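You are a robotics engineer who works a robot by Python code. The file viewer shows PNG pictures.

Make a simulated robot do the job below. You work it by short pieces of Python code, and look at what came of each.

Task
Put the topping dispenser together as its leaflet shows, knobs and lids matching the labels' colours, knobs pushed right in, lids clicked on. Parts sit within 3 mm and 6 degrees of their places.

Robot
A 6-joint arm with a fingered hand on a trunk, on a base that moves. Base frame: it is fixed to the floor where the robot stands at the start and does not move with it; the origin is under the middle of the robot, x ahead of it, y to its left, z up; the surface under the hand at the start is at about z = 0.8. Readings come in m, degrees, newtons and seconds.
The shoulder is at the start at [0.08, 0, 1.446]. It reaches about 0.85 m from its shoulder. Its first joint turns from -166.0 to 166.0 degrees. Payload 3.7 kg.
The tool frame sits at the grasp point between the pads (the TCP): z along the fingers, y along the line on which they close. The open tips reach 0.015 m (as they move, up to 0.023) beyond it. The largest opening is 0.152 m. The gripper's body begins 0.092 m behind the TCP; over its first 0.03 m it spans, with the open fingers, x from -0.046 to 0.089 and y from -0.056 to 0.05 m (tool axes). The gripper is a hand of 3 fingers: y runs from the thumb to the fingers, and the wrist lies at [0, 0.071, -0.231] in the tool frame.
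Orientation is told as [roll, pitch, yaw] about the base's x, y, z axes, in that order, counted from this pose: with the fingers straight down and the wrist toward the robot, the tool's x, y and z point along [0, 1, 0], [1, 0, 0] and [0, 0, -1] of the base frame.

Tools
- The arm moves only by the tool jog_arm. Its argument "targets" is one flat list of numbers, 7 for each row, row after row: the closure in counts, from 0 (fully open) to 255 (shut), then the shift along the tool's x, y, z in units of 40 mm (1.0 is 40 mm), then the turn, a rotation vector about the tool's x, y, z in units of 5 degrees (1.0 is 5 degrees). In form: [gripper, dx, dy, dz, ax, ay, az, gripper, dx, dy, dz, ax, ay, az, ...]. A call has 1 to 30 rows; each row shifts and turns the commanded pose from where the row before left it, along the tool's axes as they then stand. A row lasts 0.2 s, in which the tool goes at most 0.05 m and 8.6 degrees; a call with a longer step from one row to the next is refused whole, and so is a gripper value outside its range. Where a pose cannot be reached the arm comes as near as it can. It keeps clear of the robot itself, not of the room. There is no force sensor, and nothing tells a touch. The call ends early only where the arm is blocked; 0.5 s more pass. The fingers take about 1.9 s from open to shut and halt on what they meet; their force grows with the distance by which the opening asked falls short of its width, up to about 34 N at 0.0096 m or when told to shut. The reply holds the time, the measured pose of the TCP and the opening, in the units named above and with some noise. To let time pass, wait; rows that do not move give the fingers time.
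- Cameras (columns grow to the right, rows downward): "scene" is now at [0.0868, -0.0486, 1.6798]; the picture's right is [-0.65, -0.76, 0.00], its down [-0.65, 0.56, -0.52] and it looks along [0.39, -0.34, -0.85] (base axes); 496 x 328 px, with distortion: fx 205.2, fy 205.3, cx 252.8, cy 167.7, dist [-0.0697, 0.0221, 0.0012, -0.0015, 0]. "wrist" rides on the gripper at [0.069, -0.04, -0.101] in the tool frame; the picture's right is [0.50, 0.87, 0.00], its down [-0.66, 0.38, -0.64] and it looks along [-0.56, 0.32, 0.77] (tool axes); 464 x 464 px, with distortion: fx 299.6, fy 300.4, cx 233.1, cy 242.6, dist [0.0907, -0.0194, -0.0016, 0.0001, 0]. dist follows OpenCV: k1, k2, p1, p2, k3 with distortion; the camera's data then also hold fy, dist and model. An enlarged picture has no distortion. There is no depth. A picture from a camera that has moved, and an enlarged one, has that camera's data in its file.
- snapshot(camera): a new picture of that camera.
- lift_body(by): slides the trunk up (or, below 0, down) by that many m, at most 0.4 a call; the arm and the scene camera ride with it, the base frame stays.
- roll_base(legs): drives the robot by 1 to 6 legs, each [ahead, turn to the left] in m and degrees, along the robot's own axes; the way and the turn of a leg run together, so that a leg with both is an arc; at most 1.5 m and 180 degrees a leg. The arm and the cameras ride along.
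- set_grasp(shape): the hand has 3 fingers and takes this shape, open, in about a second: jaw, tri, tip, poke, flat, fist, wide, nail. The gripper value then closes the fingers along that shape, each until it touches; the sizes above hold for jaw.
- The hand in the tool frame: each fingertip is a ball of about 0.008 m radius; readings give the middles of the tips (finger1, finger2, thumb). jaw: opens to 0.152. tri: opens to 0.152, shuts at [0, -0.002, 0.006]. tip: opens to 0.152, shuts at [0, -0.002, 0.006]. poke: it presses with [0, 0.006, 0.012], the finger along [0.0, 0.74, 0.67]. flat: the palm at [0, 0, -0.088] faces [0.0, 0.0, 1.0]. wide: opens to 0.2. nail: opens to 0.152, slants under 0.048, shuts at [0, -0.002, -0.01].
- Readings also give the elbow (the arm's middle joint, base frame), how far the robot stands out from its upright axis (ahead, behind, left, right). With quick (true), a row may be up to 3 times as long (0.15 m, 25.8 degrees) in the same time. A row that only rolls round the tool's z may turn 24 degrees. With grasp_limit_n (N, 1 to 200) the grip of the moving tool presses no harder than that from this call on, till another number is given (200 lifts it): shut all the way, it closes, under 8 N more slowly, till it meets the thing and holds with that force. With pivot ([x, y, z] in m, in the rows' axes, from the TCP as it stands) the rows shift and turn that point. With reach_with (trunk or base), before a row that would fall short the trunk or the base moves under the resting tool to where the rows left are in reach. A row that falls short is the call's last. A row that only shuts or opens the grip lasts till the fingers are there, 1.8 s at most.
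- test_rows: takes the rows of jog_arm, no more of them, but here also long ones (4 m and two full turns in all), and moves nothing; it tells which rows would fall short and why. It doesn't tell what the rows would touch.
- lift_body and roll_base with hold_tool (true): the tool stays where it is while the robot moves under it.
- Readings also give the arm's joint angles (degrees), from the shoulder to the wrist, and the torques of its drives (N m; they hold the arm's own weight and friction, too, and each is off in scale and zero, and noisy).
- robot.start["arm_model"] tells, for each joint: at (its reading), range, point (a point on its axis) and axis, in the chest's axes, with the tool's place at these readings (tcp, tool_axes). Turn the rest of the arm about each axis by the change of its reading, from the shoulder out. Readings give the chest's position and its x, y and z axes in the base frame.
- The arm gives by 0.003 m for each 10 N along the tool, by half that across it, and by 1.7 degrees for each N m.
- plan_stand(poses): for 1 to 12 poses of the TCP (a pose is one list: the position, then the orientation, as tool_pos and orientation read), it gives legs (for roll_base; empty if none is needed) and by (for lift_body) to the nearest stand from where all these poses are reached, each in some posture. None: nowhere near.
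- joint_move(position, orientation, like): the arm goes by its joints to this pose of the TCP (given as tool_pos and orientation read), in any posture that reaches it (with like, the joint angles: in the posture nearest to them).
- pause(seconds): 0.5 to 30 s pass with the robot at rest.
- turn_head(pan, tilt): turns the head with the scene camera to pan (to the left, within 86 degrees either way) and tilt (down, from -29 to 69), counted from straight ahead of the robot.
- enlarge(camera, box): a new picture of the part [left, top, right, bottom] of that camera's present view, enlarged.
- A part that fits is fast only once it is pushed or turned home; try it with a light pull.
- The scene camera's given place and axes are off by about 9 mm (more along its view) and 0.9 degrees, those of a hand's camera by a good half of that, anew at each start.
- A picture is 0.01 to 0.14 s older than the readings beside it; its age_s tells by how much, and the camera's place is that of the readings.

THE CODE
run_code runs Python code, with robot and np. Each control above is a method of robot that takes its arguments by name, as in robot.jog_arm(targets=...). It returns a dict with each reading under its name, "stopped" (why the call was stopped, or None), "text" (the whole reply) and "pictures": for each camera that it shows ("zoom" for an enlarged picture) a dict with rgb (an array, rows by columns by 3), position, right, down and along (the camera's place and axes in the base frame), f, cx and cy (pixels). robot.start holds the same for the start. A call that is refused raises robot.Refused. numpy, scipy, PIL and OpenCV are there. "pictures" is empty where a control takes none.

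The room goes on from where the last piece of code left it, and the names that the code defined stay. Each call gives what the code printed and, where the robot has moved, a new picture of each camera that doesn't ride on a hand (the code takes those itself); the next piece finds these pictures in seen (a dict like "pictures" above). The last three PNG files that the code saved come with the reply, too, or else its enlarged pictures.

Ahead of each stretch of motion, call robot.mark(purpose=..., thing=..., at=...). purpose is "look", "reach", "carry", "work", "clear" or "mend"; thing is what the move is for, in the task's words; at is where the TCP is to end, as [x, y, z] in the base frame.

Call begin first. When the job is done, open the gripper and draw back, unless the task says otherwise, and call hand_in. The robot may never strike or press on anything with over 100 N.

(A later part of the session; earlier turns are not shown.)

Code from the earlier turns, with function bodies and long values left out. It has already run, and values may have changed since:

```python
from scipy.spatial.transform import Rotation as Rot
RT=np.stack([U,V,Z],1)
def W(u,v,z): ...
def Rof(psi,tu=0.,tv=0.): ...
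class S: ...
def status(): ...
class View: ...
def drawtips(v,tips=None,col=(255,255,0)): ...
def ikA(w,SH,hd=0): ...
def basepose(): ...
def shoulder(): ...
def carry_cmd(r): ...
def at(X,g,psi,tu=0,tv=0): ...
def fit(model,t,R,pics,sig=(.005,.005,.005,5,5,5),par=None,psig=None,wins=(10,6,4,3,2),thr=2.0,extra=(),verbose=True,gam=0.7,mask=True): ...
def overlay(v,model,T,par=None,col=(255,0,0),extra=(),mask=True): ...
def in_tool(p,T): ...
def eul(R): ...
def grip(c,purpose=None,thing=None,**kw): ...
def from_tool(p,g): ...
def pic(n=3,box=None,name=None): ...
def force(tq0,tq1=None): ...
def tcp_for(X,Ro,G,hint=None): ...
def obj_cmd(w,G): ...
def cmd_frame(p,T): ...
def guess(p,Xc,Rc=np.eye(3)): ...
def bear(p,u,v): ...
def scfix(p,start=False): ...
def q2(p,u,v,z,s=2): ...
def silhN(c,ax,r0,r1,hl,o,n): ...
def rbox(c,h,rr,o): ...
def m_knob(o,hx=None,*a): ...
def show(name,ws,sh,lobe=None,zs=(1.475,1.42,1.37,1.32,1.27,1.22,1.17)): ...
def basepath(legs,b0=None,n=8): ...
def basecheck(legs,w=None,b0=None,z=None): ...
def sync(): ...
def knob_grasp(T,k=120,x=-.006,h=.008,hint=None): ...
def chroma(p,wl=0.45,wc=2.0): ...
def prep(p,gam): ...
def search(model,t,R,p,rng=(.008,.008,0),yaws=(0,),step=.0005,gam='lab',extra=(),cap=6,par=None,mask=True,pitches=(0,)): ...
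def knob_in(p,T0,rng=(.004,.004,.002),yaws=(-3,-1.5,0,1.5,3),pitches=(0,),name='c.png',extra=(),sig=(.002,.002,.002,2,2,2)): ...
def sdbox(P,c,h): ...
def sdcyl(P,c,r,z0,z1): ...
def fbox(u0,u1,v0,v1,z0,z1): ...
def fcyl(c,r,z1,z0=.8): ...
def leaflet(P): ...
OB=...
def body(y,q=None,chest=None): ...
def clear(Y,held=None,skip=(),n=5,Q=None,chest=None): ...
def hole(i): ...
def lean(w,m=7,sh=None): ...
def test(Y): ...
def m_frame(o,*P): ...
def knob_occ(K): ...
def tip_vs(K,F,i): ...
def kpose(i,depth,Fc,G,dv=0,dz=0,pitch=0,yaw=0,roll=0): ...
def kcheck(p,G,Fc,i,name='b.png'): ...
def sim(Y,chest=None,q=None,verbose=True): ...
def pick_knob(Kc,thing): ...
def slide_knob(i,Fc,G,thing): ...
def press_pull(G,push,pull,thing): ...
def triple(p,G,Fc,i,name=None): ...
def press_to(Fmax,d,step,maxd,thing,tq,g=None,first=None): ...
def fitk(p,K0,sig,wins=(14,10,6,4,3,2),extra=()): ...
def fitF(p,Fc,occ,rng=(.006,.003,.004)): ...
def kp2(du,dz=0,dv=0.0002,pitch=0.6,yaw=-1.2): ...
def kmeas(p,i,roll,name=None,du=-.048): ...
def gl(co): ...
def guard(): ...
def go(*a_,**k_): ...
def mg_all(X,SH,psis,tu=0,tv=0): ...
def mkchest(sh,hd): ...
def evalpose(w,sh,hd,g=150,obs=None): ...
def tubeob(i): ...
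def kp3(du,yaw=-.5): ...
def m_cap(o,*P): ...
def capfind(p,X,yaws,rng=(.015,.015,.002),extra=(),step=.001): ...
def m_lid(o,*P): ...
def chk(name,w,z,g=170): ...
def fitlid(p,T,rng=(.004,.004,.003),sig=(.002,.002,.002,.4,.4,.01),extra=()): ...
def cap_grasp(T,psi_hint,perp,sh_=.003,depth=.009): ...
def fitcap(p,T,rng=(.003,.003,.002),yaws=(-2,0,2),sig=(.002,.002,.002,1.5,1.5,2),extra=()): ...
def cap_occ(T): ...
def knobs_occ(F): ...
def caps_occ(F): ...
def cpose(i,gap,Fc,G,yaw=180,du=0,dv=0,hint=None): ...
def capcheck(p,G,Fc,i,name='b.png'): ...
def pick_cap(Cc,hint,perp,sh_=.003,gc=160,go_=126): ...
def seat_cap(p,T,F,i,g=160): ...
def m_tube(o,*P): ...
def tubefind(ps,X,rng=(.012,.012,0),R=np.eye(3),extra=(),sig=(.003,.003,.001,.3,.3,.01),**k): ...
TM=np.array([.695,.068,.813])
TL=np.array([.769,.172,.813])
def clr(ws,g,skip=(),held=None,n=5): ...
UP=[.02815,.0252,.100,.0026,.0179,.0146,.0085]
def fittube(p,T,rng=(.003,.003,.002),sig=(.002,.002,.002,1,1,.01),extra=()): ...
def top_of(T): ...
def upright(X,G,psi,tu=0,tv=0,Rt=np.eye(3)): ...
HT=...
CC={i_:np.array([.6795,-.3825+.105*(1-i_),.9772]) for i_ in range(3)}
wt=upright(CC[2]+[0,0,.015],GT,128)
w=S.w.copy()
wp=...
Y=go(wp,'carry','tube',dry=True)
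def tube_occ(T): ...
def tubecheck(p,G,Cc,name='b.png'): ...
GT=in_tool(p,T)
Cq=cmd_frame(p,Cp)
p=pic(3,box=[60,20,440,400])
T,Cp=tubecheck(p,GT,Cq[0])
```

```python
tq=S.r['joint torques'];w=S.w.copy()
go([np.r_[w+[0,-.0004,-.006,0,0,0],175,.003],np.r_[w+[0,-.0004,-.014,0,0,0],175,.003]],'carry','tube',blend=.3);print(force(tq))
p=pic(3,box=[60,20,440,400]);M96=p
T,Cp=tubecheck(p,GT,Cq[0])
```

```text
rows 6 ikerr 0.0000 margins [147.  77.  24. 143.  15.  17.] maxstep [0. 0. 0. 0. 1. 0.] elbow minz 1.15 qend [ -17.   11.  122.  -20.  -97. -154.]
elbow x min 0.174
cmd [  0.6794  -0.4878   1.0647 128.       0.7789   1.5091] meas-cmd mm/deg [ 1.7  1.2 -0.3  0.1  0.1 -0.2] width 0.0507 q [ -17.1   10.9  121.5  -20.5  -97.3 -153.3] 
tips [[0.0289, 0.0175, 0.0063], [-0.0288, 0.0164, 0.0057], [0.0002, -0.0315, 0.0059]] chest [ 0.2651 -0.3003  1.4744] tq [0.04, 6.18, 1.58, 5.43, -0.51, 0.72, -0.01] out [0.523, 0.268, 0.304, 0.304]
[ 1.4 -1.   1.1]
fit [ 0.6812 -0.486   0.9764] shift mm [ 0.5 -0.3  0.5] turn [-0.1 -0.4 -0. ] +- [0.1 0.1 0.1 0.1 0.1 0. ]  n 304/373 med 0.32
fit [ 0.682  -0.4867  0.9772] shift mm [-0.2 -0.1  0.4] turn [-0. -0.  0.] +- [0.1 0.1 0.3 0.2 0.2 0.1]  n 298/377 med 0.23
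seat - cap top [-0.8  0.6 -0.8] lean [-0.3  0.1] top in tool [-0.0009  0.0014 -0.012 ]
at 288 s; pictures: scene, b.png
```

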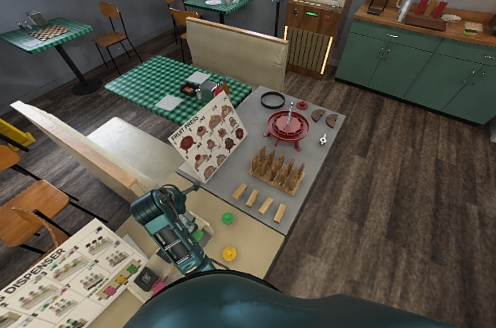

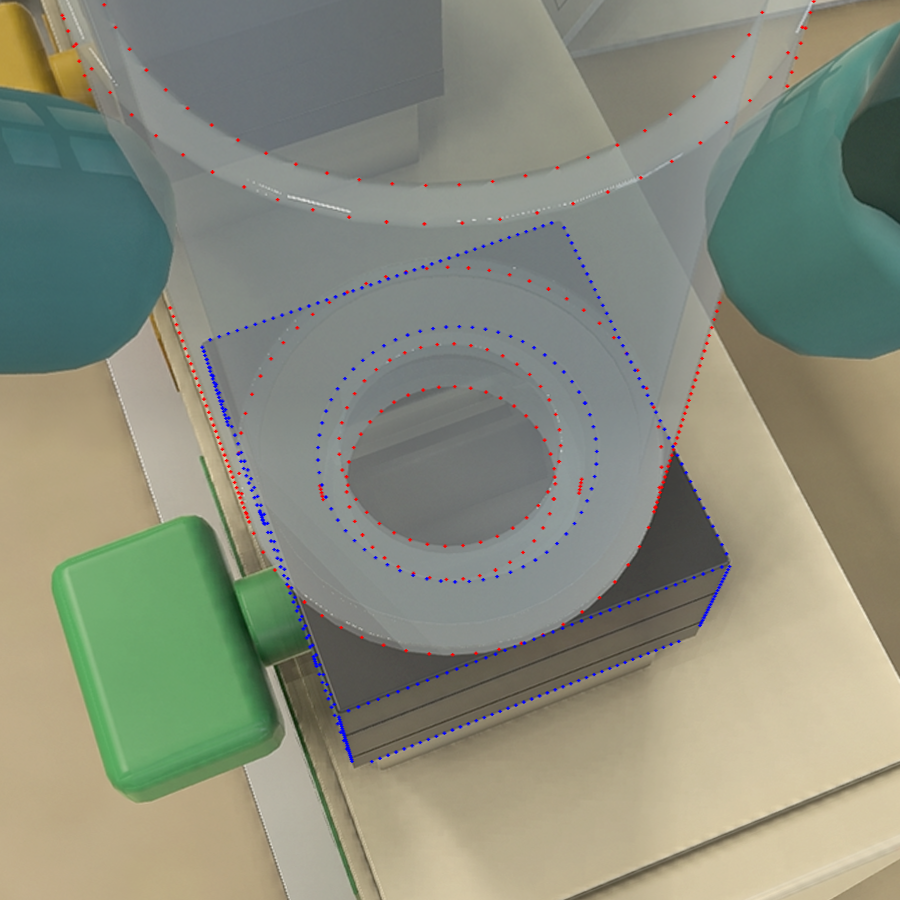

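```python
grip(134,'clear','tube')
p=pic(2,box=[60,20,440,400]);T,Cp=tubecheck(p,GT,Cq[0])
OB.pop('tubeR');OB['t2']=fcyl([.6817,-.4872],.0285,1.078)
for ps_ in (190,200,208): clr([np.r_[TM[:2],z,ps_,0,0] for z in (.942,.902)],135,skip=('tubeM',),n=3)
w=S.w.copy()
wp=[np.r_[w+[0,0,.038,0,0,0],134,.025],np.r_[0.69,-0.385,1.105,143,3,0,134,.04],np.r_[0.695,-0.14,1.04,176,2,2,134,.05],np.r_[TM[0],TM[1]-.02,.965,198,0,0,134,.045],np.r_[TM[0]-.001,TM[1]-.001,.942,202,0,0,134,.02]]
Y=go(wp,'reach','tube',dry=True);clear(Y,n=6)
```

```text
cmd [  0.6794  -0.4878   1.0647 128.       0.7789   1.5091] meas-cmd mm/deg [ 1.4  1.2 -0.6  0.1  0.  -0.1] width 0.072 q [ -17.1   10.8  121.4  -20.5  -97.4 -153.4] 
tips [[0.0382, 0.0215, 0.0062], [-0.0383, 0.0222, 0.0058], [0.0, -0.0442, 0.0056]] chest [ 0.265  -0.3003  1.4744] tq [0.18, 7.12, 1.97, 5.54, -0.44, 0.99, -0.02] out [0.528, 0.268, 0.304, 0.304]
fit [ 0.6813 -0.486   0.9759] shift mm [ 0.4 -0.4  0.3] turn [-0.3 -0.1  0. ] +- [0.1 0.1 0.2 0.1 0.1 0. ]  n 356/411 med 0.22
fit [ 0.682  -0.4868  0.9774] shift mm [ 0.2  0.4 -1.2] turn [ 0.1 -0.1 -0. ] +- [0.1 0.2 0.5 0.2 0.2 0.2]  n 310/377 med 0.24
seat - cap top [-0.6  0.8 -1.5] lean [-0.   0.3] top in tool [-0.0019  0.0009 -0.0118]
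margins [26, 4] clear: ['cupM/finger 45@1', 'tubeL/finger 56@1', 'table/finger 82@1']
margins [32, 10] clear: ['tubeL/finger 47@1', 'cupM/finger 48@1', 'table/finger 82@1']
margins [22, 14] clear: ['tubeL/finger 40@1', 'cupM/finger 51@1', 'table/finger 82@1']
rows 18 ikerr 0.0000 margins [ 78.  75.  17. 139.  10.  16.] maxstep [ 7.  5. 11.  1.  6.  2.] elbow minz 1.14 qend [ -86.   35.   53.  -24.  -55. -142.]
elbow x min 0.095
clear: ['t2/finger 5@2', 'tubeM/finger 19@18', 't2/palm 52@0', 'tubeL/finger 59@18', 'c0/finger 66@9', 'c2/finger 72@0']
at 289 s; pictures: scene, b.png
```

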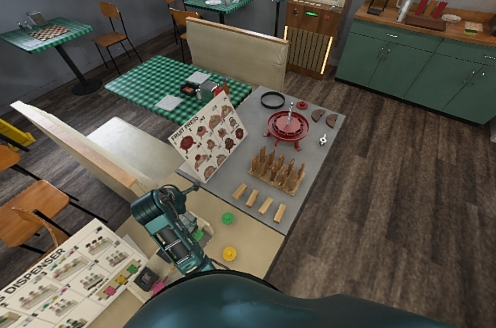

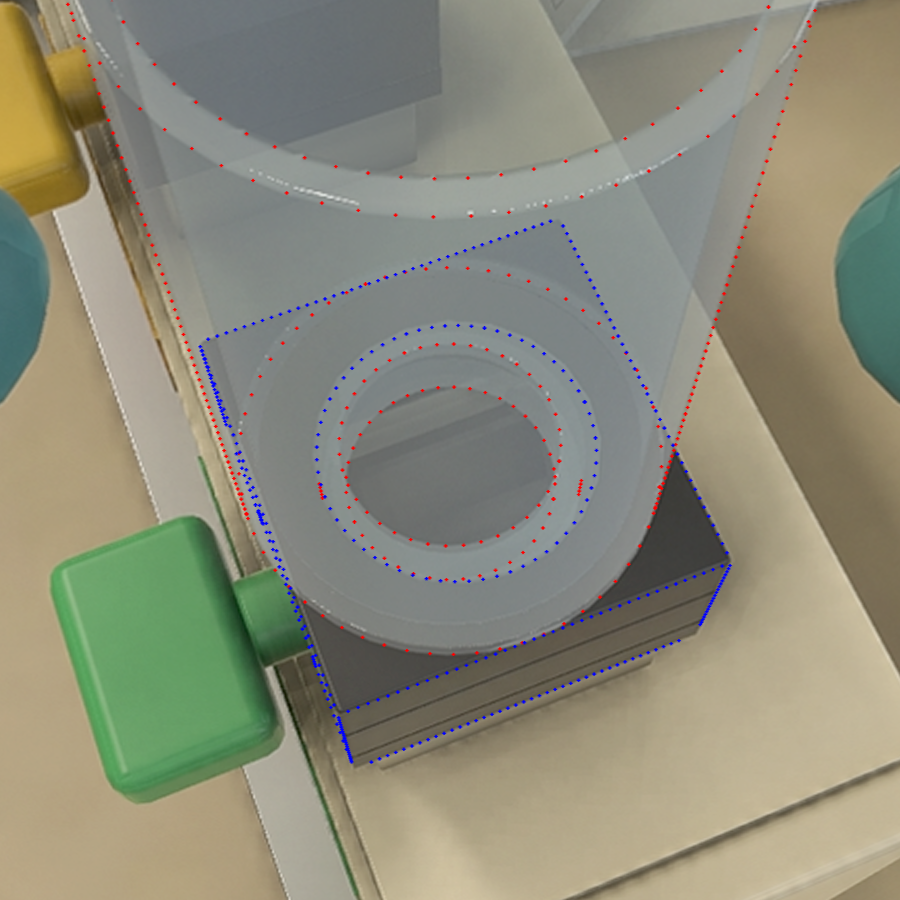

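```python
wp=[np.r_[w+[0,0,.032,0,0,0],134,.02],np.r_[w+[0.002,0.012,.048,2,1,0],134,.02],np.r_[0.69,-0.385,1.108,143,4,0,134,.04],np.r_[0.695,-0.14,1.04,178,2,2,134,.05],np.r_[TM[0],TM[1]-.02,.965,202,0,0,134,.045],np.r_[TM[0]-.001,TM[1]-.001,.942,206,0,0,134,.02]]
Y=go(wp,'reach','tube',dry=True);clear(Y,n=4)
go(wp,'reach','tube')
p=pic(3);M97=p
T=fittube(p,(TM-[0,0,.001],np.eye(3)),rng=(.008,.008,.003),sig=(.002,.002,.002,.4,.4,.01))
drawtips(overlay(View(p,T[0]+[0,0,.06],0.2,size=900,gamma=1.3),m_tube,T)).save('b.png')
```

```text
rows 18 ikerr 0.0000 margins [ 78.  75.  16. 140.   9.  15.] maxstep [ 8.  5. 12.  1.  7.  2.] elbow minz 1.14 qend [ -86.   35.   54.  -20.  -53. -147.]
elbow x min 0.097
clear: ['t2/finger 5@2', 'tubeM/finger 19@18', 't2/palm 52@0', 'tubeL/finger 57@18']
rows 18 ikerr 0.0000 margins [ 78.  75.  16. 140.   9.  15.] maxstep [ 8.  5. 12.  1.  7.  2.] elbow minz 1.14 qend [ -86.   35.   54.  -20.  -53. -147.]
elbow x min 0.097
cmd [  0.694   0.067   0.942 206.      0.      0.   ] meas-cmd mm/deg [ 2.3  1.6  1.4 -0.  -0.1  0.3] width 0.0722 q [ -85.7   35.1   53.8  -20.2  -53.5 -147.3] 
tips [[0.0386, 0.0221, 0.0063], [-0.0383, 0.0222, 0.0058], [0.0, -0.0442, 0.0056]] chest [ 0.2651 -0.3003  1.4744] tq [0.46, 12.71, 1.82, 6.64, -0.42, 0.83, 0.02] out [0.268, 0.268, 0.621, 0.304]
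fit [0.6971 0.0698 0.8109] shift mm [ 0.3  0.  -0.2] turn [ 0.1 -0.4  0. ] +- [0.1 0.1 0.3 0.1 0.1 0. ]  n 343/419 med 0.25
at 293 s; pictures: scene, b.png
```

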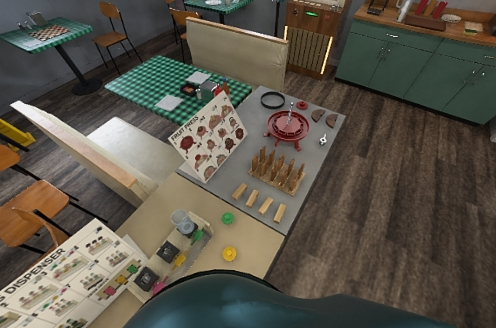

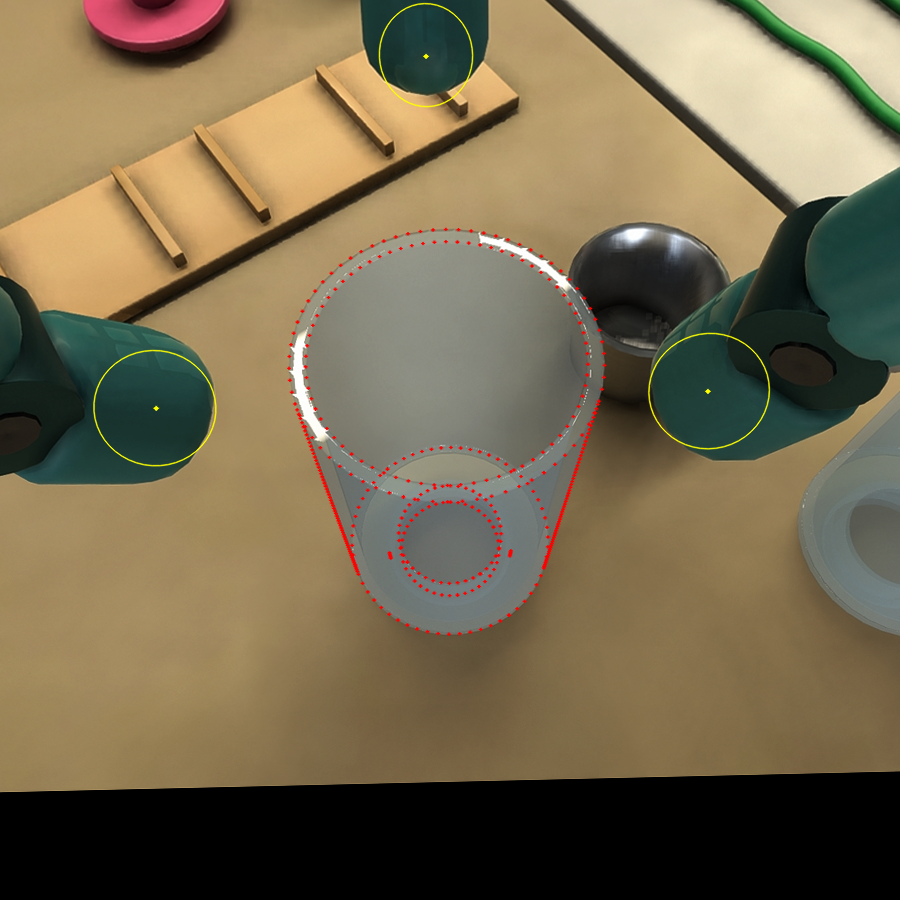

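```python
def pick_tube(p,T,psi,tu=0,tv=0,depth=.0095,gc=175):
    Tc=cmd_frame(p,T);g=np.r_[top_of(Tc)-[0,0,depth],psi,tu,tv];tq=S.r['joint torques']
    go([np.r_[g+[0,0,.018,0,0,0],S.g,.014],np.r_[g,S.g+4,.01]],'reach','tube',blend=.5);print(force(tq))
    a=pic(2,box=[70,20,430,400]);T=fittube(a,guess(a,*Tc),sig=(.002,.002,.002,.3,.3,.01));Gt=in_tool(a,T);d=Gt[0]+Gt[1][:,2]*(UP[2]-depth);print('grasp point in tool',d)
    if np.hypot(*d[:2])>.003: return a,T,None
    grip(gc,grasp_limit_n=10)
    p=pic(3,box=[70,20,430,400]);T=fittube(p,T);G=in_tool(p,T);print('top in tool',top_of(G),G[0],eul(T[1]))
    drawtips(overlay(View(p,T[0]+[0,0,.06],0.15,size=800,gamma=1.3),m_tube,T)).save('b.png');return p,T,G
M98,T,GT=pick_tube(p,T,206)
OB.pop('tubeM')
wt=upright(CC[1]+[0,0.0005,.0155],GT,142);print(wt)
w=S.w.copy()
wp=[np.r_[w+[0,0,.04,0,0,0],175,.03],np.r_[0.69,-0.02,1.03,195,0,0,175,.045],np.r_[0.685,-0.17,1.102,172,2,0,175,.045],np.r_[0.682,-0.30,1.102,153,1,0,175,.04],np.r_[wt+[0,.008,.014,1,0,0],175,.025],np.r_[wt,175,.008]]
Y=go(wp,'carry','tube',dry=True);clear(Y,held=(GT,HT),skip=('table',),n=8)
```

```text
rows 5 ikerr 0.0000 margins [ 78.  85.  34. 139.  63.  26.] maxstep [0. 1. 5. 1. 3. 2.] elbow minz 1.21 qend [ -86.   39.   36.  -25.  -41. -140.]
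elbow x min 0.096
cmd [  0.6947   0.0692   0.9003 206.       0.       0.    ] meas-cmd mm/deg [ 1.4  2.   0.3  0.1 -0.1  0. ] width 0.071 q [ -85.9   39.8   34.9  -25.4  -40.6 -139.6] 
tips [[0.0387, 0.0217, 0.0062], [-0.0383, 0.0222, 0.0058], [0.0005, -0.0424, 0.005]] chest [ 0.2652 -0.2999  1.4744] tq [0.13, 12.88, 1.74, 6.62, -0.49, 0.81, 0.1] out [0.268, 0.268, 0.623, 0.304]
[ 0.5 -0.3 -0.2]
fit [0.6959 0.0687 0.8118] shift mm [-0.2 -0.   0.3] turn [ 0.1 -0.   0. ] +- [0.1 0.1 0.2 0.1 0.1 0. ]  n 340/411 med 0.29
grasp point in tool [ 0.0011  0.0003 -0.0018]
cmd [  0.6947   0.0692   0.9003 206.       0.       0.    ] meas-cmd mm/deg [ 1.2  1.8  0.2  0.1 -0.1  0. ] width 0.0533 q [ -85.9   39.7   35.1  -25.4  -40.7 -139.6] 
tips [[0.0292, 0.0174, 0.005], [-0.0285, 0.0154, 0.0044], [0.0003, -0.0354, 0.0057]] chest [ 0.2653 -0.3     1.4744] tq [0.37, 13.31, 1.72, 6.01, -0.46, 0.83, -0.03] out [0.268, 0.268, 0.619, 0.304]
fit [0.6953 0.0692 0.812 ] shift mm [ 0.4 -0.7  0.2] turn [-0.7 -0.1 -0. ] +- [0.1 0.1 0.1 0.1 0.1 0. ]  n 299/380 med 0.42
top in tool [-0.0008  0.0001 -0.0116] [ 0.0007 -0.0002  0.0884] [-0.5668 -0.4114  0.0041]
[  0.6792  -0.3825   1.0811 142.       0.3572   0.7737]
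rows 19 ikerr 0.0000 margins [ 78.  75.  17. 137.   8.  17.] maxstep [ 6.  4. 14.  2. 10.  3.] elbow minz 1.14 qend [ -34.    9.  129.  -24. -103. -154.]
elbow x min 0.097
clear: ['c1/held 7@19', 'h1/held 22@19', 'c0/held 26@13', 'cupM/held 32@0', 'k1/held 36@19', 'h0/held 41@13', 'tubeL/finger 44@0', 't2/finger 46@19']
at 296 s; pictures: scene, b.png
```

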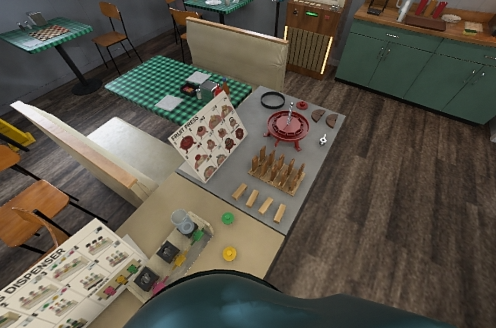

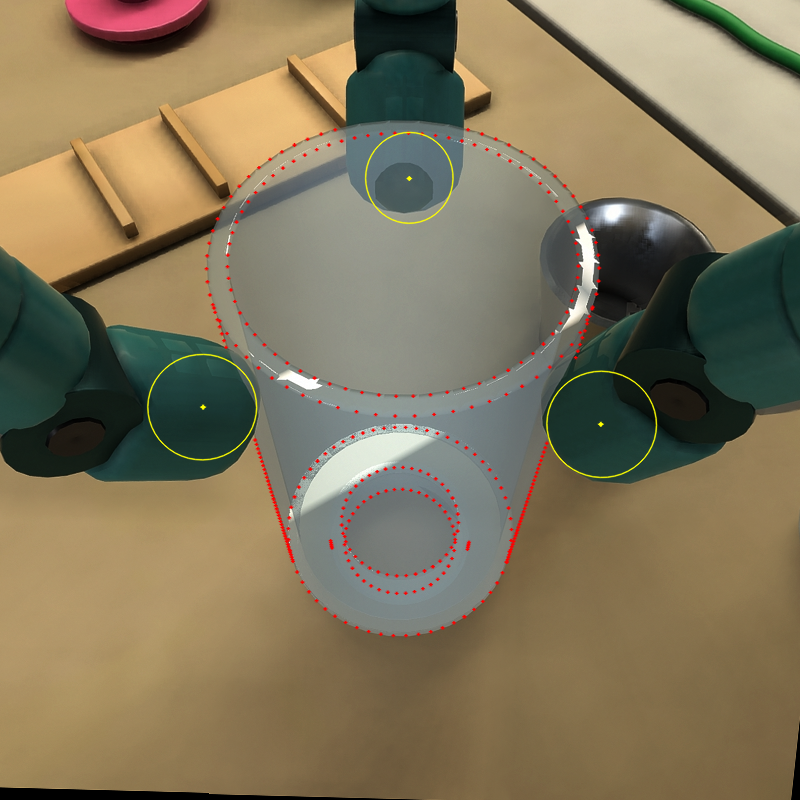

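```python
go(wp,'carry','tube')
p=pic(3,box=[60,20,440,400]);M99=p
T,Cp=tubecheck(p,GT,CC[1])
```

```text
rows 19 ikerr 0.0000 margins [ 78.  75.  17. 137.   8.  17.] maxstep [ 6.  4. 14.  2. 10.  3.] elbow minz 1.14 qend [ -34.    9.  129.  -24. -103. -154.]
elbow x min 0.097
cmd [  0.6792  -0.3825   1.0811 142.       0.3572   0.7737] meas-cmd mm/deg [ 3.7  1.  -1.8  0.2 -0.3  0.2] width 0.0536 q [ -34.7    9.5  127.8  -23.5 -102.9 -153.5] 
tips [[0.0292, 0.0174, 0.005], [-0.0285, 0.0154, 0.0046], [0.0003, -0.0354, 0.0057]] chest [ 0.2651 -0.3005  1.4744] tq [0.31, 6.57, 1.67, 5.93, -0.48, 1.07, 0.01] out [0.467, 0.268, 0.304, 0.304]
fit [ 0.6813 -0.383   0.9919] shift mm [ 0.1  0.3 -0.5] turn [-0.1  0.1  0. ] +- [0.1 0.1 0.2 0.1 0.1 0. ]  n 308/375 med 0.36
fit [ 0.6827 -0.3829  0.9776] shift mm [ 0.   0.1 -0.2] turn [-0. -0. -0.] +- [0.1 0.1 0.4 0.2 0.3 0.2]  n 227/310 med 0.22
seat - cap top [-1.4 -0.1 14.3] lean [0.1 0.1] top in tool [-0.0009 -0.0003 -0.0115]
at 300 s; pictures: scene, b.png
```

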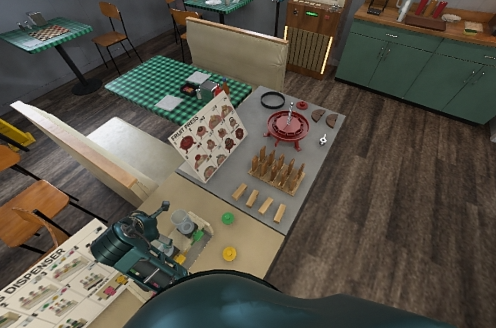

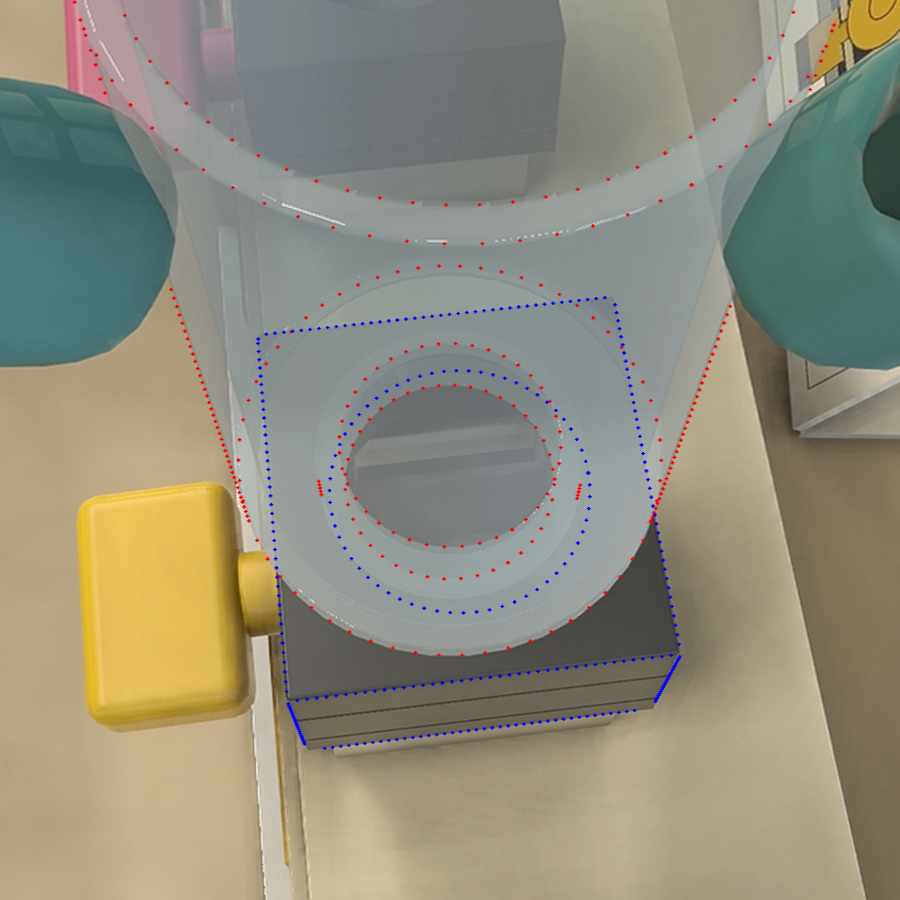

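```python
def seat_tube(p,T,Cp,Cc,g=175,bias=(0,.0004)):
    d=T[0]-Cp[0];tq=S.r['joint torques'];w=S.w.copy();G=in_tool(p,T);c=np.r_[bias[0]-d[0],bias[1]-d[1]]
    go([np.r_[w+np.r_[c,-(d[2]-.0115),0,0,0],g,.002],np.r_[w+np.r_[c,-(d[2]-.005),0,0,0],g,.003],np.r_[w+np.r_[c,-(d[2]+.0018),0,0,0],g,.003]],'carry','tube',blend=.3);print(force(tq))
    p=pic(3,box=[60,20,440,400]);T,Cp=tubecheck(p,G,Cc);return p,T,Cp
M100,T,Cp=seat_tube(p,T,Cp,CC[1])
```

```text
rows 7 ikerr 0.0000 margins [129.  73.  19. 140.  12.  18.] maxstep [0. 0. 0. 0. 1. 0.] elbow minz 1.14 qend [ -35.    7.  126.  -23.  -99. -152.]
elbow x min 0.145
cmd [  0.6806  -0.382    1.065  142.       0.3572   0.7737] meas-cmd mm/deg [ 3.3  0.7 -0.2  0.2 -0.2  0.2] width 0.0536 q [ -34.6    7.8  126.   -23.2  -99.6 -152.2] 
tips [[0.0292, 0.0174, 0.005], [-0.0285, 0.0154, 0.0046], [0.0003, -0.0354, 0.0057]] chest [ 0.265  -0.3003  1.4744] tq [-0.11, 6.45, 1.55, 5.75, -0.55, 0.95, 0.04] out [0.468, 0.268, 0.304, 0.304]
[ 0.2 -0.5  0.3]
fit [ 0.6826 -0.3816  0.9758] shift mm [-0.   0.1 -0. ] turn [ 0.1 -0.1  0. ] +- [0.1 0.1 0.2 0.1 0.1 0. ]  n 305/376 med 0.19
fit [ 0.6829 -0.3816  0.9771] shift mm [ 0.4  0.  -0.3] turn [-0.  -0.1  0. ] +- [0.1 0.1 0.3 0.2 0.3 0.2]  n 233/310 med 0.16
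seat - cap top [-0.3 -0.  -1.3] lean [ 0.1 -0. ] top in tool [-0.001  -0.0002 -0.0111]
at 302 s; pictures: scene, b.png
```

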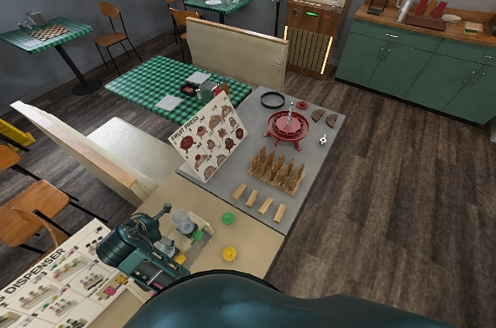

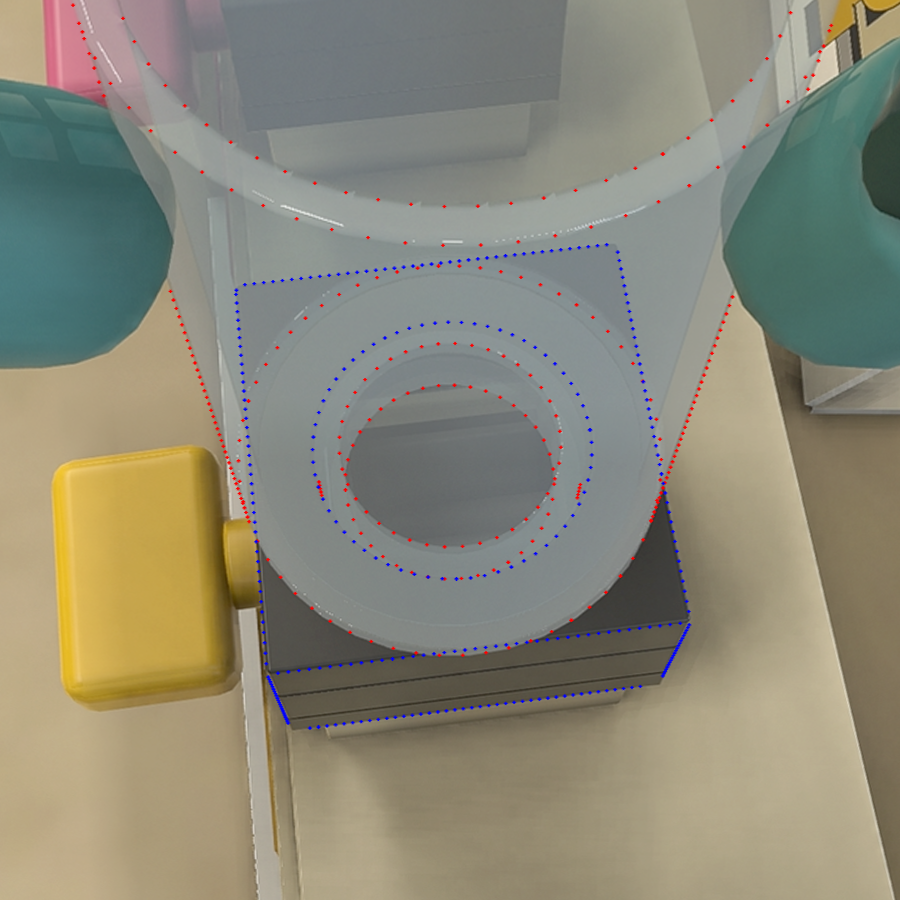

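```python
grip(134,'clear','tube')
p=pic(2,box=[60,20,440,400]);T,Cp=tubecheck(p,GT,CC[1])
OB['t1']=fcyl([.6817,-.3822],.0285,1.078)
sh=shoulder();hd=basepose()[2]
def leanw(X,az,ln,rel):
    return np.r_[X,az+rel,ln*np.cos(np.radians(az)),ln*np.sin(np.radians(az))]
for ln in (15,20,25,30,35):
    for rel in (120,135,150,160):
        zs=np.arange(1.4744,1.2,-.005);wq=leanw([TL[0],TL[1],.89],49.8,ln,rel)
        m=ikA(wq,np.c_[np.full(len(zs),sh[0]),np.full(len(zs),sh[1]),zs],hd)[1];k_=np.argmax(m>10)
        m2=ikA(leanw([.6817,-.2772,1.06],11,ln,rel),sh[None],hd)[1][0]
        print(ln,rel,'trunk %.3f'%zs[k_] if m[k_]>10 else None,'place margin %.0f'%m2,end=' | ')
    print()
```

```text
cmd [  0.6806  -0.382    1.065  142.       0.3572   0.7737] meas-cmd mm/deg [ 3.3  0.6  0.   0.2 -0.2  0.2] width 0.0713 q [ -34.6    7.8  126.   -23.2  -99.6 -152.2] 
tips [[0.0376, 0.0214, 0.0056], [-0.0383, 0.0222, 0.0053], [0.0002, -0.0438, 0.0065]] chest [ 0.265  -0.3003  1.4744] tq [0.24, 5.9, 1.87, 5.92, -0.47, 0.87, 0.03] out [0.472, 0.268, 0.304, 0.304]
fit [ 0.683  -0.382   0.9754] shift mm [ 0.5 -0.5 -0.1] turn [-0.4 -0.3  0. ] +- [0.1 0.1 0.2 0.1 0.1 0. ]  n 365/411 med 0.17
fit [ 0.683 -0.382  0.977] shift mm [-0.3 -0.2  0.1] turn [ 0.  -0.  -0.8] +- [0.1 0.2 0.5 0.2 0.3 0.2]  n 246/310 med 0.22
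seat - cap top [-0.1 -0.  -1.6] lean [-0.3  0.4] top in tool [-0.001   0.0003 -0.0105]
15 120 trunk 1.214 place margin 17 | 15 135 trunk 1.269 place margin 17 | 15 150 trunk 1.304 place margin 15 | 15 160 trunk 1.314 place margin 14 | 
20 120 trunk 1.274 place margin 17 | 20 135 trunk 1.309 place margin 15 | 20 150 trunk 1.334 place margin 14 | 20 160 trunk 1.344 place margin 13 | 
25 120 trunk 1.309 place margin 16 | 25 135 trunk 1.339 place margin 15 | 25 150 trunk 1.354 place margin 13 | 25 160 trunk 1.359 place margin 13 | 
30 120 trunk 1.334 place margin 15 | 30 135 trunk 1.354 place margin 14 | 30 150 trunk 1.369 place margin 14 | 30 160 trunk 1.374 place margin 13 | 
35 120 trunk 1.349 place margin 16 | 35 135 trunk 1.364 place margin 15 | 35 150 trunk 1.374 place margin 15 | 35 160 trunk 1.379 place margin 14 |
at 303 s; pictures: scene, b.png
```

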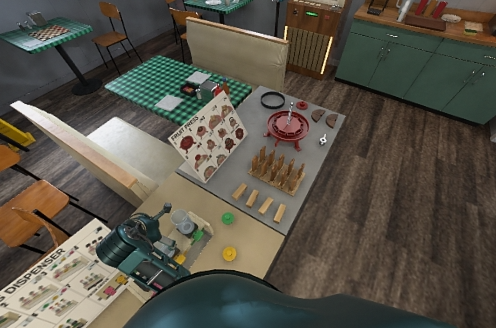

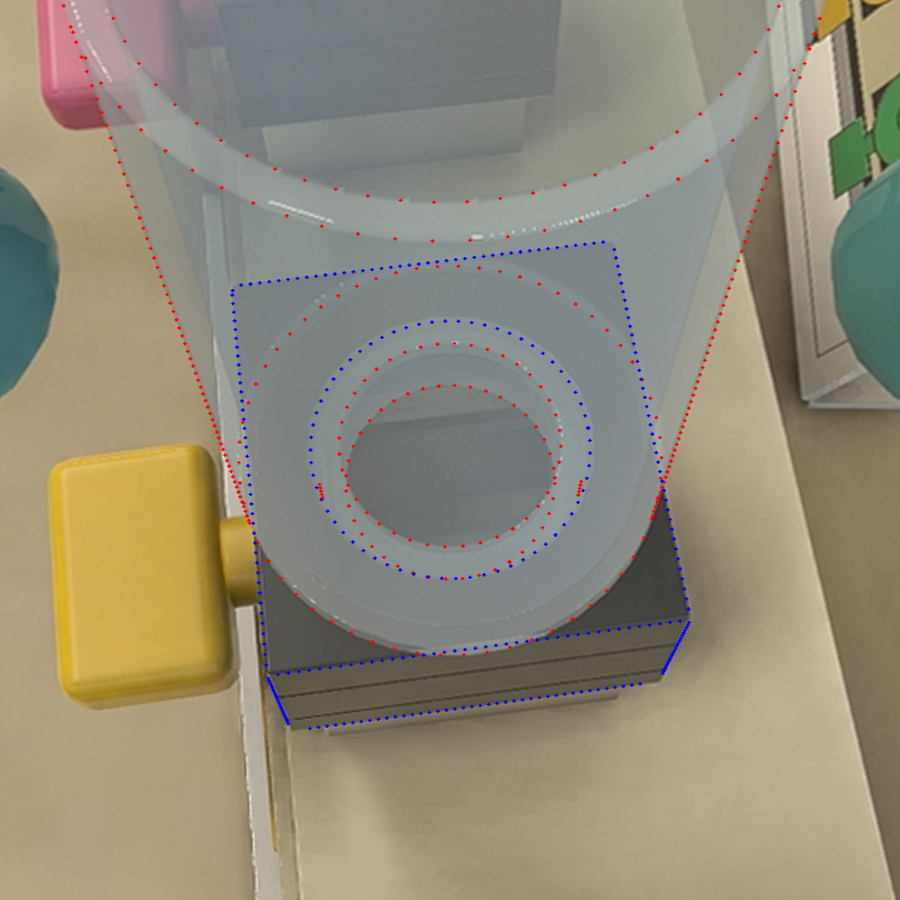

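```python
DZ=.175
wg=leanw([TL[0]-.001,TL[1],.948+DZ],49.8,15,150);print(wg)
w=S.w.copy()
wp=[np.r_[w+[0,0,.032,0,0,0],134,.02],np.r_[w+[0.002,0.012,.048,2,2,0],134,.02],np.r_[0.70,-0.28,1.118,158,6,1,132,.04],np.r_[0.73,-0.03,1.122,184,9,7,128,.05],np.r_[wg,126,.045]]
Y=go(wp,'reach','tube',dry=True);clear(Y,n=4)
ch=(S.chest[0]-[0,0,DZ],S.chest[1]);ws=[wg-[0,0,DZ+dz,0,0,0] for dz in (-.05,0,.03,.056)]
r_=[ikA(w_,(sh-[0,0,DZ])[None],hd) for w_ in ws];print([x[1] for x in r_]);clear(np.array([np.r_[w_,126] for w_ in ws]),Q=np.array([x[0][0] for x in r_]),chest=ch,n=8)
```

```text
[  0.768    0.172    1.123  199.8      9.6819  11.4569]
rows 17 ikerr 0.0000 margins [ 77.  70.  15. 138.   8.  17.] maxstep [ 6.  6. 13.  1.  7.  2.] elbow minz 1.14 qend [ -87.   54.   50.  -26.  -57. -139.]
elbow x min 0.094
clear: ['t1/finger 6@2', 't2/finger 43@0', 'tower/finger 49@17', 't1/palm 52@0']
[array([29.4225]), array([29.914]), array([21.6789]), array([13.4072])]
clear: ['tubeL/finger 7@2', 'tubeL/palm 41@3', 'tower/finger 48@0', 'soda/finger 51@3', 'cupM/finger 54@3', 'table/finger 62@3', 'tower/palm 71@0', 'leaflet/cam 82@3']
at 303 s; pictures: none, as the robot has not moved
```

```python
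go(wp,'reach','tube')
robot.mark(purpose='reach',thing='tube',at=[float(x) for x in W(.768,.172,.948)])
r=robot.lift_body(by=-DZ);carry_cmd(r);status()
p=pic(3);M101=p
T=fittube(p,(TL-[0,0,.001],np.eye(3)),rng=(.008,.008,.003),sig=(.002,.002,.002,.4,.4,.01))
drawtips(overlay(View(p,T[0]+[0,0,.06],0.22,size=1000,gamma=1.0),m_tube,T)).save('b.png')
```

```text
rows 17 ikerr 0.0000 margins [ 77.  70.  15. 138.   8.  17.] maxstep [ 6.  6. 13.  1.  7.  2.] elbow minz 1.14 qend [ -87.   54.   50.  -26.  -57. -139.]
elbow x min 0.094
cmd [  0.768    0.172    1.123  199.8      9.6819  11.4569] meas-cmd mm/deg [ 1.2 -0.1  0.1 -0.1  0.1 -0.2] width 0.0754 q [ -87.4   54.3   49.2  -26.5  -56.5 -138.2] 
tips [[0.0399, 0.023, 0.0059], [-0.0404, 0.0227, 0.006], [-0.0003, -0.047, 0.0057]] chest [ 0.265  -0.3003  1.4744] tq [0.12, 15.78, 1.56, 6.34, -0.65, 1.25, 0.06] out [0.268, 0.268, 0.73, 0.304]
cmd [  0.7676   0.1723   0.9481 199.8007   9.6834  11.4503] meas-cmd mm/deg [ 2.3 -0.5  1.2 -0.2  0.2 -0.1] width 0.0754 q [ -87.4   54.3   49.5  -26.4  -56.7 -138.3] 
tips [[0.0399, 0.023, 0.0059], [-0.0404, 0.0227, 0.006], [-0.0003, -0.047, 0.0057]] chest [ 0.2646 -0.3     1.2995] tq [0.34, 15.75, 1.8, 6.65, -0.68, 1.15, 0.07] out [0.268, 0.268, 0.731, 0.304]
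fit [0.7718 0.1717 0.8112] shift mm [0.3 0.  0.1] turn [-0.  -0.3  0. ] +- [0.1 0.1 0.3 0.1 0.1 0. ]  n 350/419 med 0.24
at 310 s; pictures: scene, b.png
```

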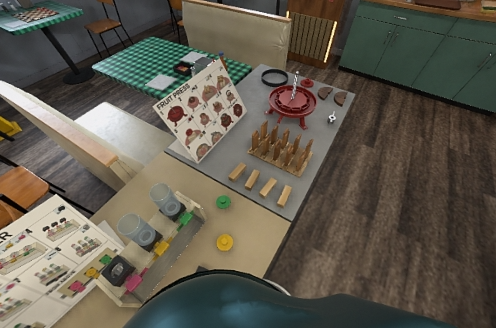

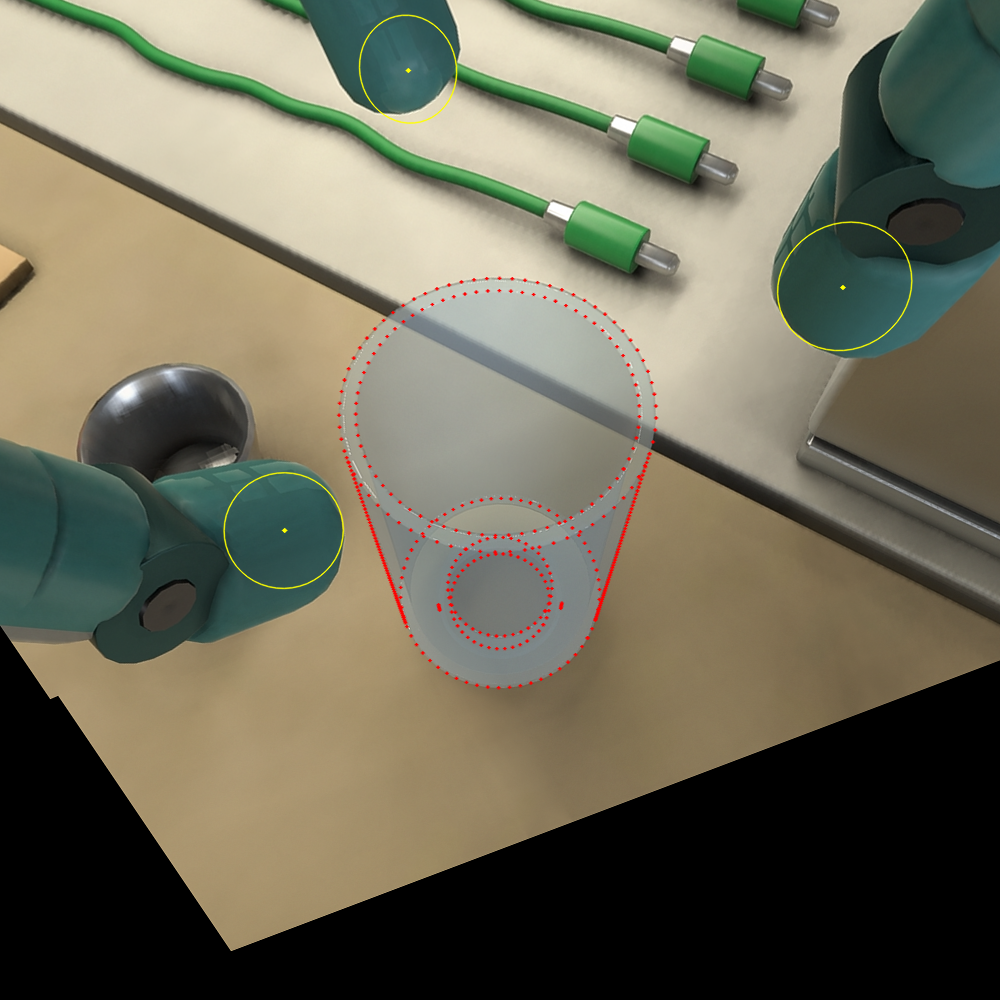

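```python
Tc=cmd_frame(p,T);X_=top_of(Tc)-[0,0,.024];g=at(X_,[0,0,.006],*S.w[3:6]);print(g);tq=S.r['joint torques']
go([np.r_[g+[0,0,.025,0,0,0],128,.015],np.r_[g,134,.011]],'reach','tube',blend=.5);print(force(tq))
a=pic(3,box=[30,0,464,430]);T=fittube(a,guess(a,*Tc),sig=(.002,.002,.002,.3,.3,.01));Gt=in_tool(a,T)
def axis_pt(G): 
    s_=(.006-G[0][2])/G[1][2,2];return G[0]+s_*G[1][:,2],UP[2]-s_
print(axis_pt(Gt))
if np.hypot(*axis_pt(Gt)[0][:2])<.003:
    grip(174,grasp_limit_n=10)
    p=pic(3,box=[30,0,464,430]);M102=p;T=fittube(p,T,sig=(.002,.002,.002,3,3,.01));GT=in_tool(p,T);print(axis_pt(GT),eul(T[1]))
    drawtips(overlay(View(p,T[0]+[0,0,.06],0.15,size=900,gamma=1.0),m_tube,T)).save('b.png')
```

```text
[  0.7682   0.1719   0.8917 199.8007   9.6834  11.4503]
rows 6 ikerr 0.0000 margins [ 77.  70.  36. 133.  59.  34.] maxstep [0. 0. 3. 1. 2. 2.] elbow minz 1.12 qend [ -87.   54.   38.  -31.  -46. -131.]
elbow x min 0.094
cmd [  0.7682   0.1719   0.8917 199.8007   9.6834  11.4503] meas-cmd mm/deg [ 3.3 -1.9  0.8 -0.2  0.2 -0.1] width 0.0729 q [ -87.1   53.8   38.1  -30.8  -46.2 -131.4] 
tips [[0.0386, 0.0216, 0.0073], [-0.0385, 0.0231, 0.0057], [0.0002, -0.0453, 0.007]] chest [ 0.2647 -0.2999  1.2995] tq [-0.09, 15.5, 1.92, 7.06, -0.54, 0.91, -0.01] out [0.268, 0.268, 0.729, 0.304]
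[ 2.1  1.6 -1.7]
fit [0.7712 0.1714 0.8126] shift mm [-0.1  0.4 -0.4] turn [ 0.1 -0.   0. ] +- [0.1 0.1 0.2 0.1 0.1 0. ]  n 302/411 med 0.16
(array([-0.0025,  0.0001,  0.006 ]), np.float64(0.024817549447281526))
cmd [  0.7682   0.1719   0.8917 199.8007   9.6834  11.4503] meas-cmd mm/deg [ 3.4 -1.8  0.5 -0.2  0.1 -0.1] width 0.0527 q [ -87.1   53.9   37.9  -30.8  -46.1 -131.3] 
tips [[0.0288, 0.0176, 0.0064], [-0.0299, 0.0175, 0.0051], [-0.0004, -0.0331, 0.0054]] chest [ 0.2649 -0.2998  1.2995] tq [-0.02, 16.03, 1.21, 7.32, -0.56, 1.07, 0.06] out [0.268, 0.268, 0.726, 0.304]
fit [0.7722 0.1724 0.8132] shift mm [-0.2 -0.3  0.5] turn [0.2 0.1 0. ] +- [0.1 0.2 0.2 0.1 0.1 0. ]  n 134/351 med 0.39
(array([-0.0028, -0.0012,  0.006 ]), np.float64(0.025499616339093284)) [ 0.162  -0.2268 -0.003 ]
at 312 s; pictures: scene, b.png
```

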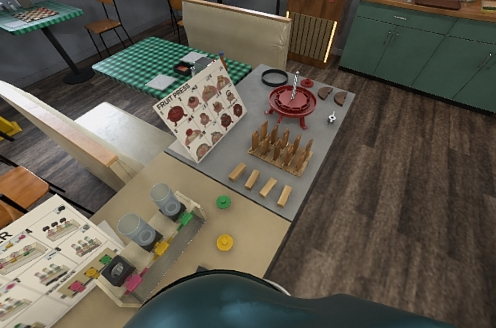

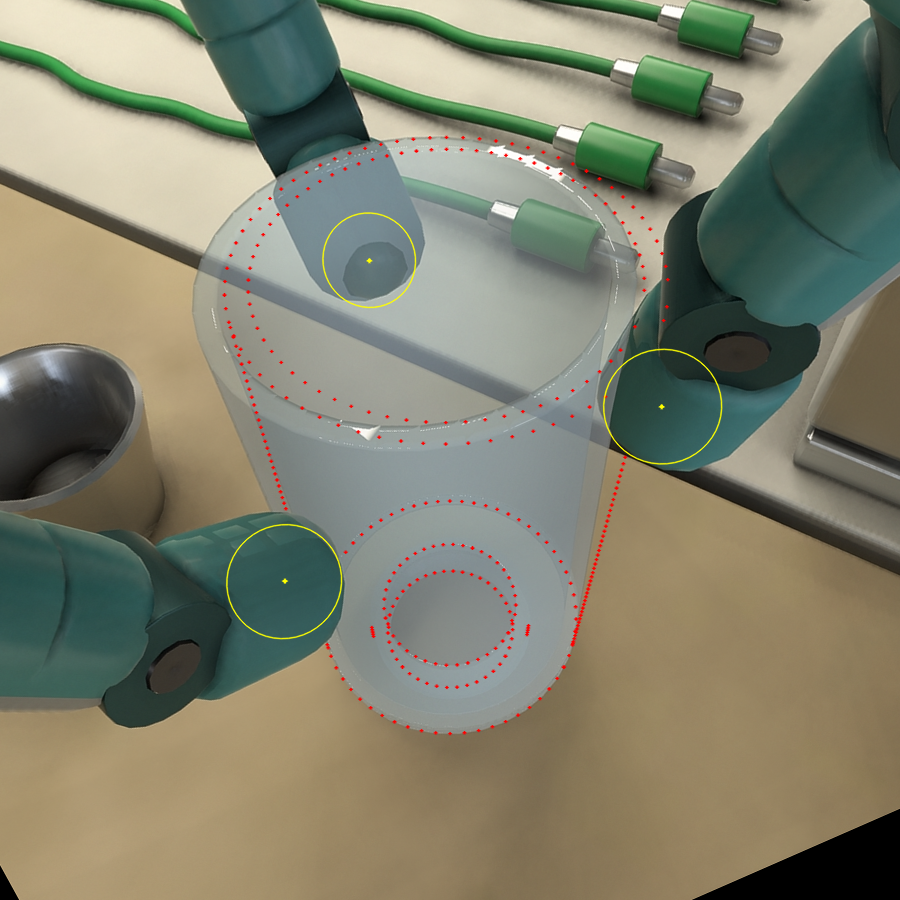

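```python
robot.mark(purpose='carry',thing='tube',at=[float(x) for x in W(.768,.172,1.067)])
r=robot.lift_body(by=DZ);carry_cmd(r);status()
p=pic(3,box=[30,0,464,430]);M103=p;chroma(p,wl=1.2,wc=3.0)
# start from an axis through the middle of the fingertips
T0_=from_tool(p,GT);mid=from_tool(p,(np.array([-.0005,.0005,.006]),np.eye(3)))[0];z_=mid-T0_[0];z_/=np.linalg.norm(z_)
R_=Rot.from_rotvec(np.cross(T0_[1][:,2],z_)).as_matrix()@T0_[1]
T=search(m_tube,T0_[0],R_,p,(.003,.003,.002),step=.0007)
T=fit(m_tube,*T,p,wins=(14,10,7,5,4,3,2),sig=(.003,.003,.002,3,3,.01),gam='lab');GT=in_tool(p,T);print(axis_pt(GT),eul(T[1]))
drawtips(overlay(View(p,T[0]+[0,0,.06],0.15,size=900,gamma=1.0),m_tube,T)).save('b.png')
```

```text
cmd [  0.7688   0.1712   1.0657 199.8006   9.6791  11.4471] meas-cmd mm/deg [ 2.4 -0.6  0.3 -0.2  0.2 -0.1] width 0.0526 q [ -87.1   54.    37.8  -30.9  -46.  -131.2] 
tips [[0.0288, 0.0176, 0.0064], [-0.0299, 0.0175, 0.0051], [-0.0004, -0.0331, 0.0054]] chest [ 0.2655 -0.3005  1.4736] tq [0.26, 16.59, 1.83, 6.99, -0.45, 1.02, -0.03] out [0.268, 0.268, 0.727, 0.304]
fit [0.7715 0.1729 0.9878] shift mm [0.3 0.2 0.9] turn [-0.4 -1.2 -0. ] +- [0.1 0.1 0.2 0.1 0.1 0. ]  n 252/356 med 0.30
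(array([-0.0015,  0.0017,  0.006 ]), np.float64(0.026543406023541286)) [ 1.8037 -2.0262  0.0977]
at 315 s; pictures: scene, b.png
```

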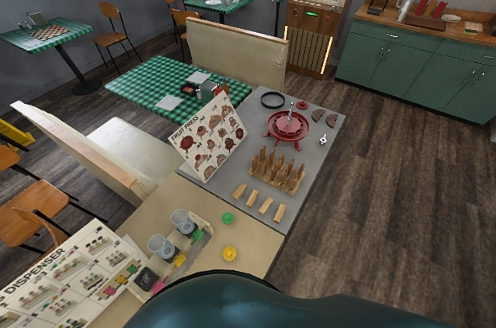

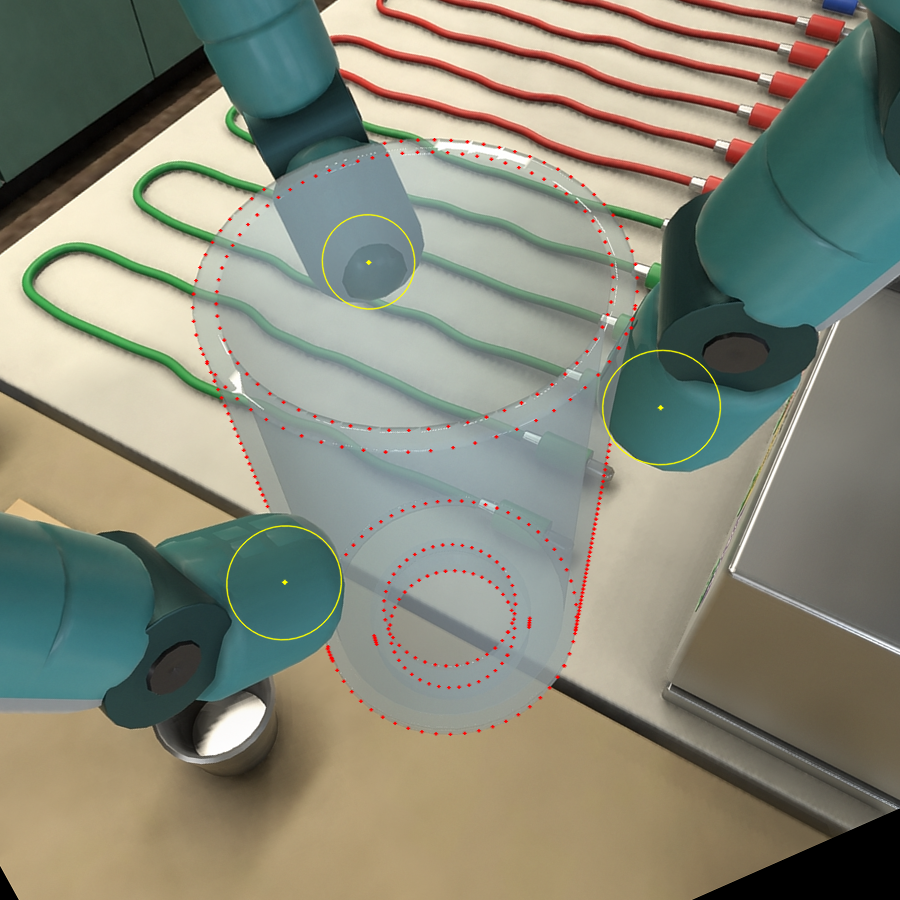

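```python
OB.pop('tubeL')
wl=leanw([0,0,0],11,12.5,148);wt=upright(CC[0]+[.002,0.0005,.0165],GT,*wl[3:6]);print(wt)
w=S.w.copy()
wp=[np.r_[0.74,0.02,1.085,186,10.5,8,175,.05],np.r_[0.695,-0.17,1.088,169,12,4.5,175,.045],np.r_[wt+[0.001,.012,.016,1,0,0],175,.03],np.r_[wt,175,.008]]
Y=go(wp,'carry','tube',dry=True);clear(Y,held=(GT,HT),skip=('table',),n=8)
clr([wt-[0,0,.018,0,0,0]],132,n=4)
```

```text
[  0.6812  -0.2792   1.0732 159.0288  12.0298   2.0749]
rows 16 ikerr 0.0000 margins [ 77.  66.  13. 134.  23.  24.] maxstep [ 4.  7. 15.  2.  9.  3.] elbow minz 1.13 qend [ -53.    0.  133.  -26.  -88. -147.]
elbow x min 0.094
clear: ['c0/held 8@16', 'h0/held 23@16', 'k0/held 37@16', 't1/finger 43@16', 't1/held 48@16', 'tower/finger 52@0', 'c1/held 53@16', 'top/held 63@16']
margins [17] clear: ['t1/finger 42@0', 'c0/finger 55@0', 't1/cam 62@0', 't1/palm 66@0']
at 315 s; pictures: none, as the robot has not moved
```

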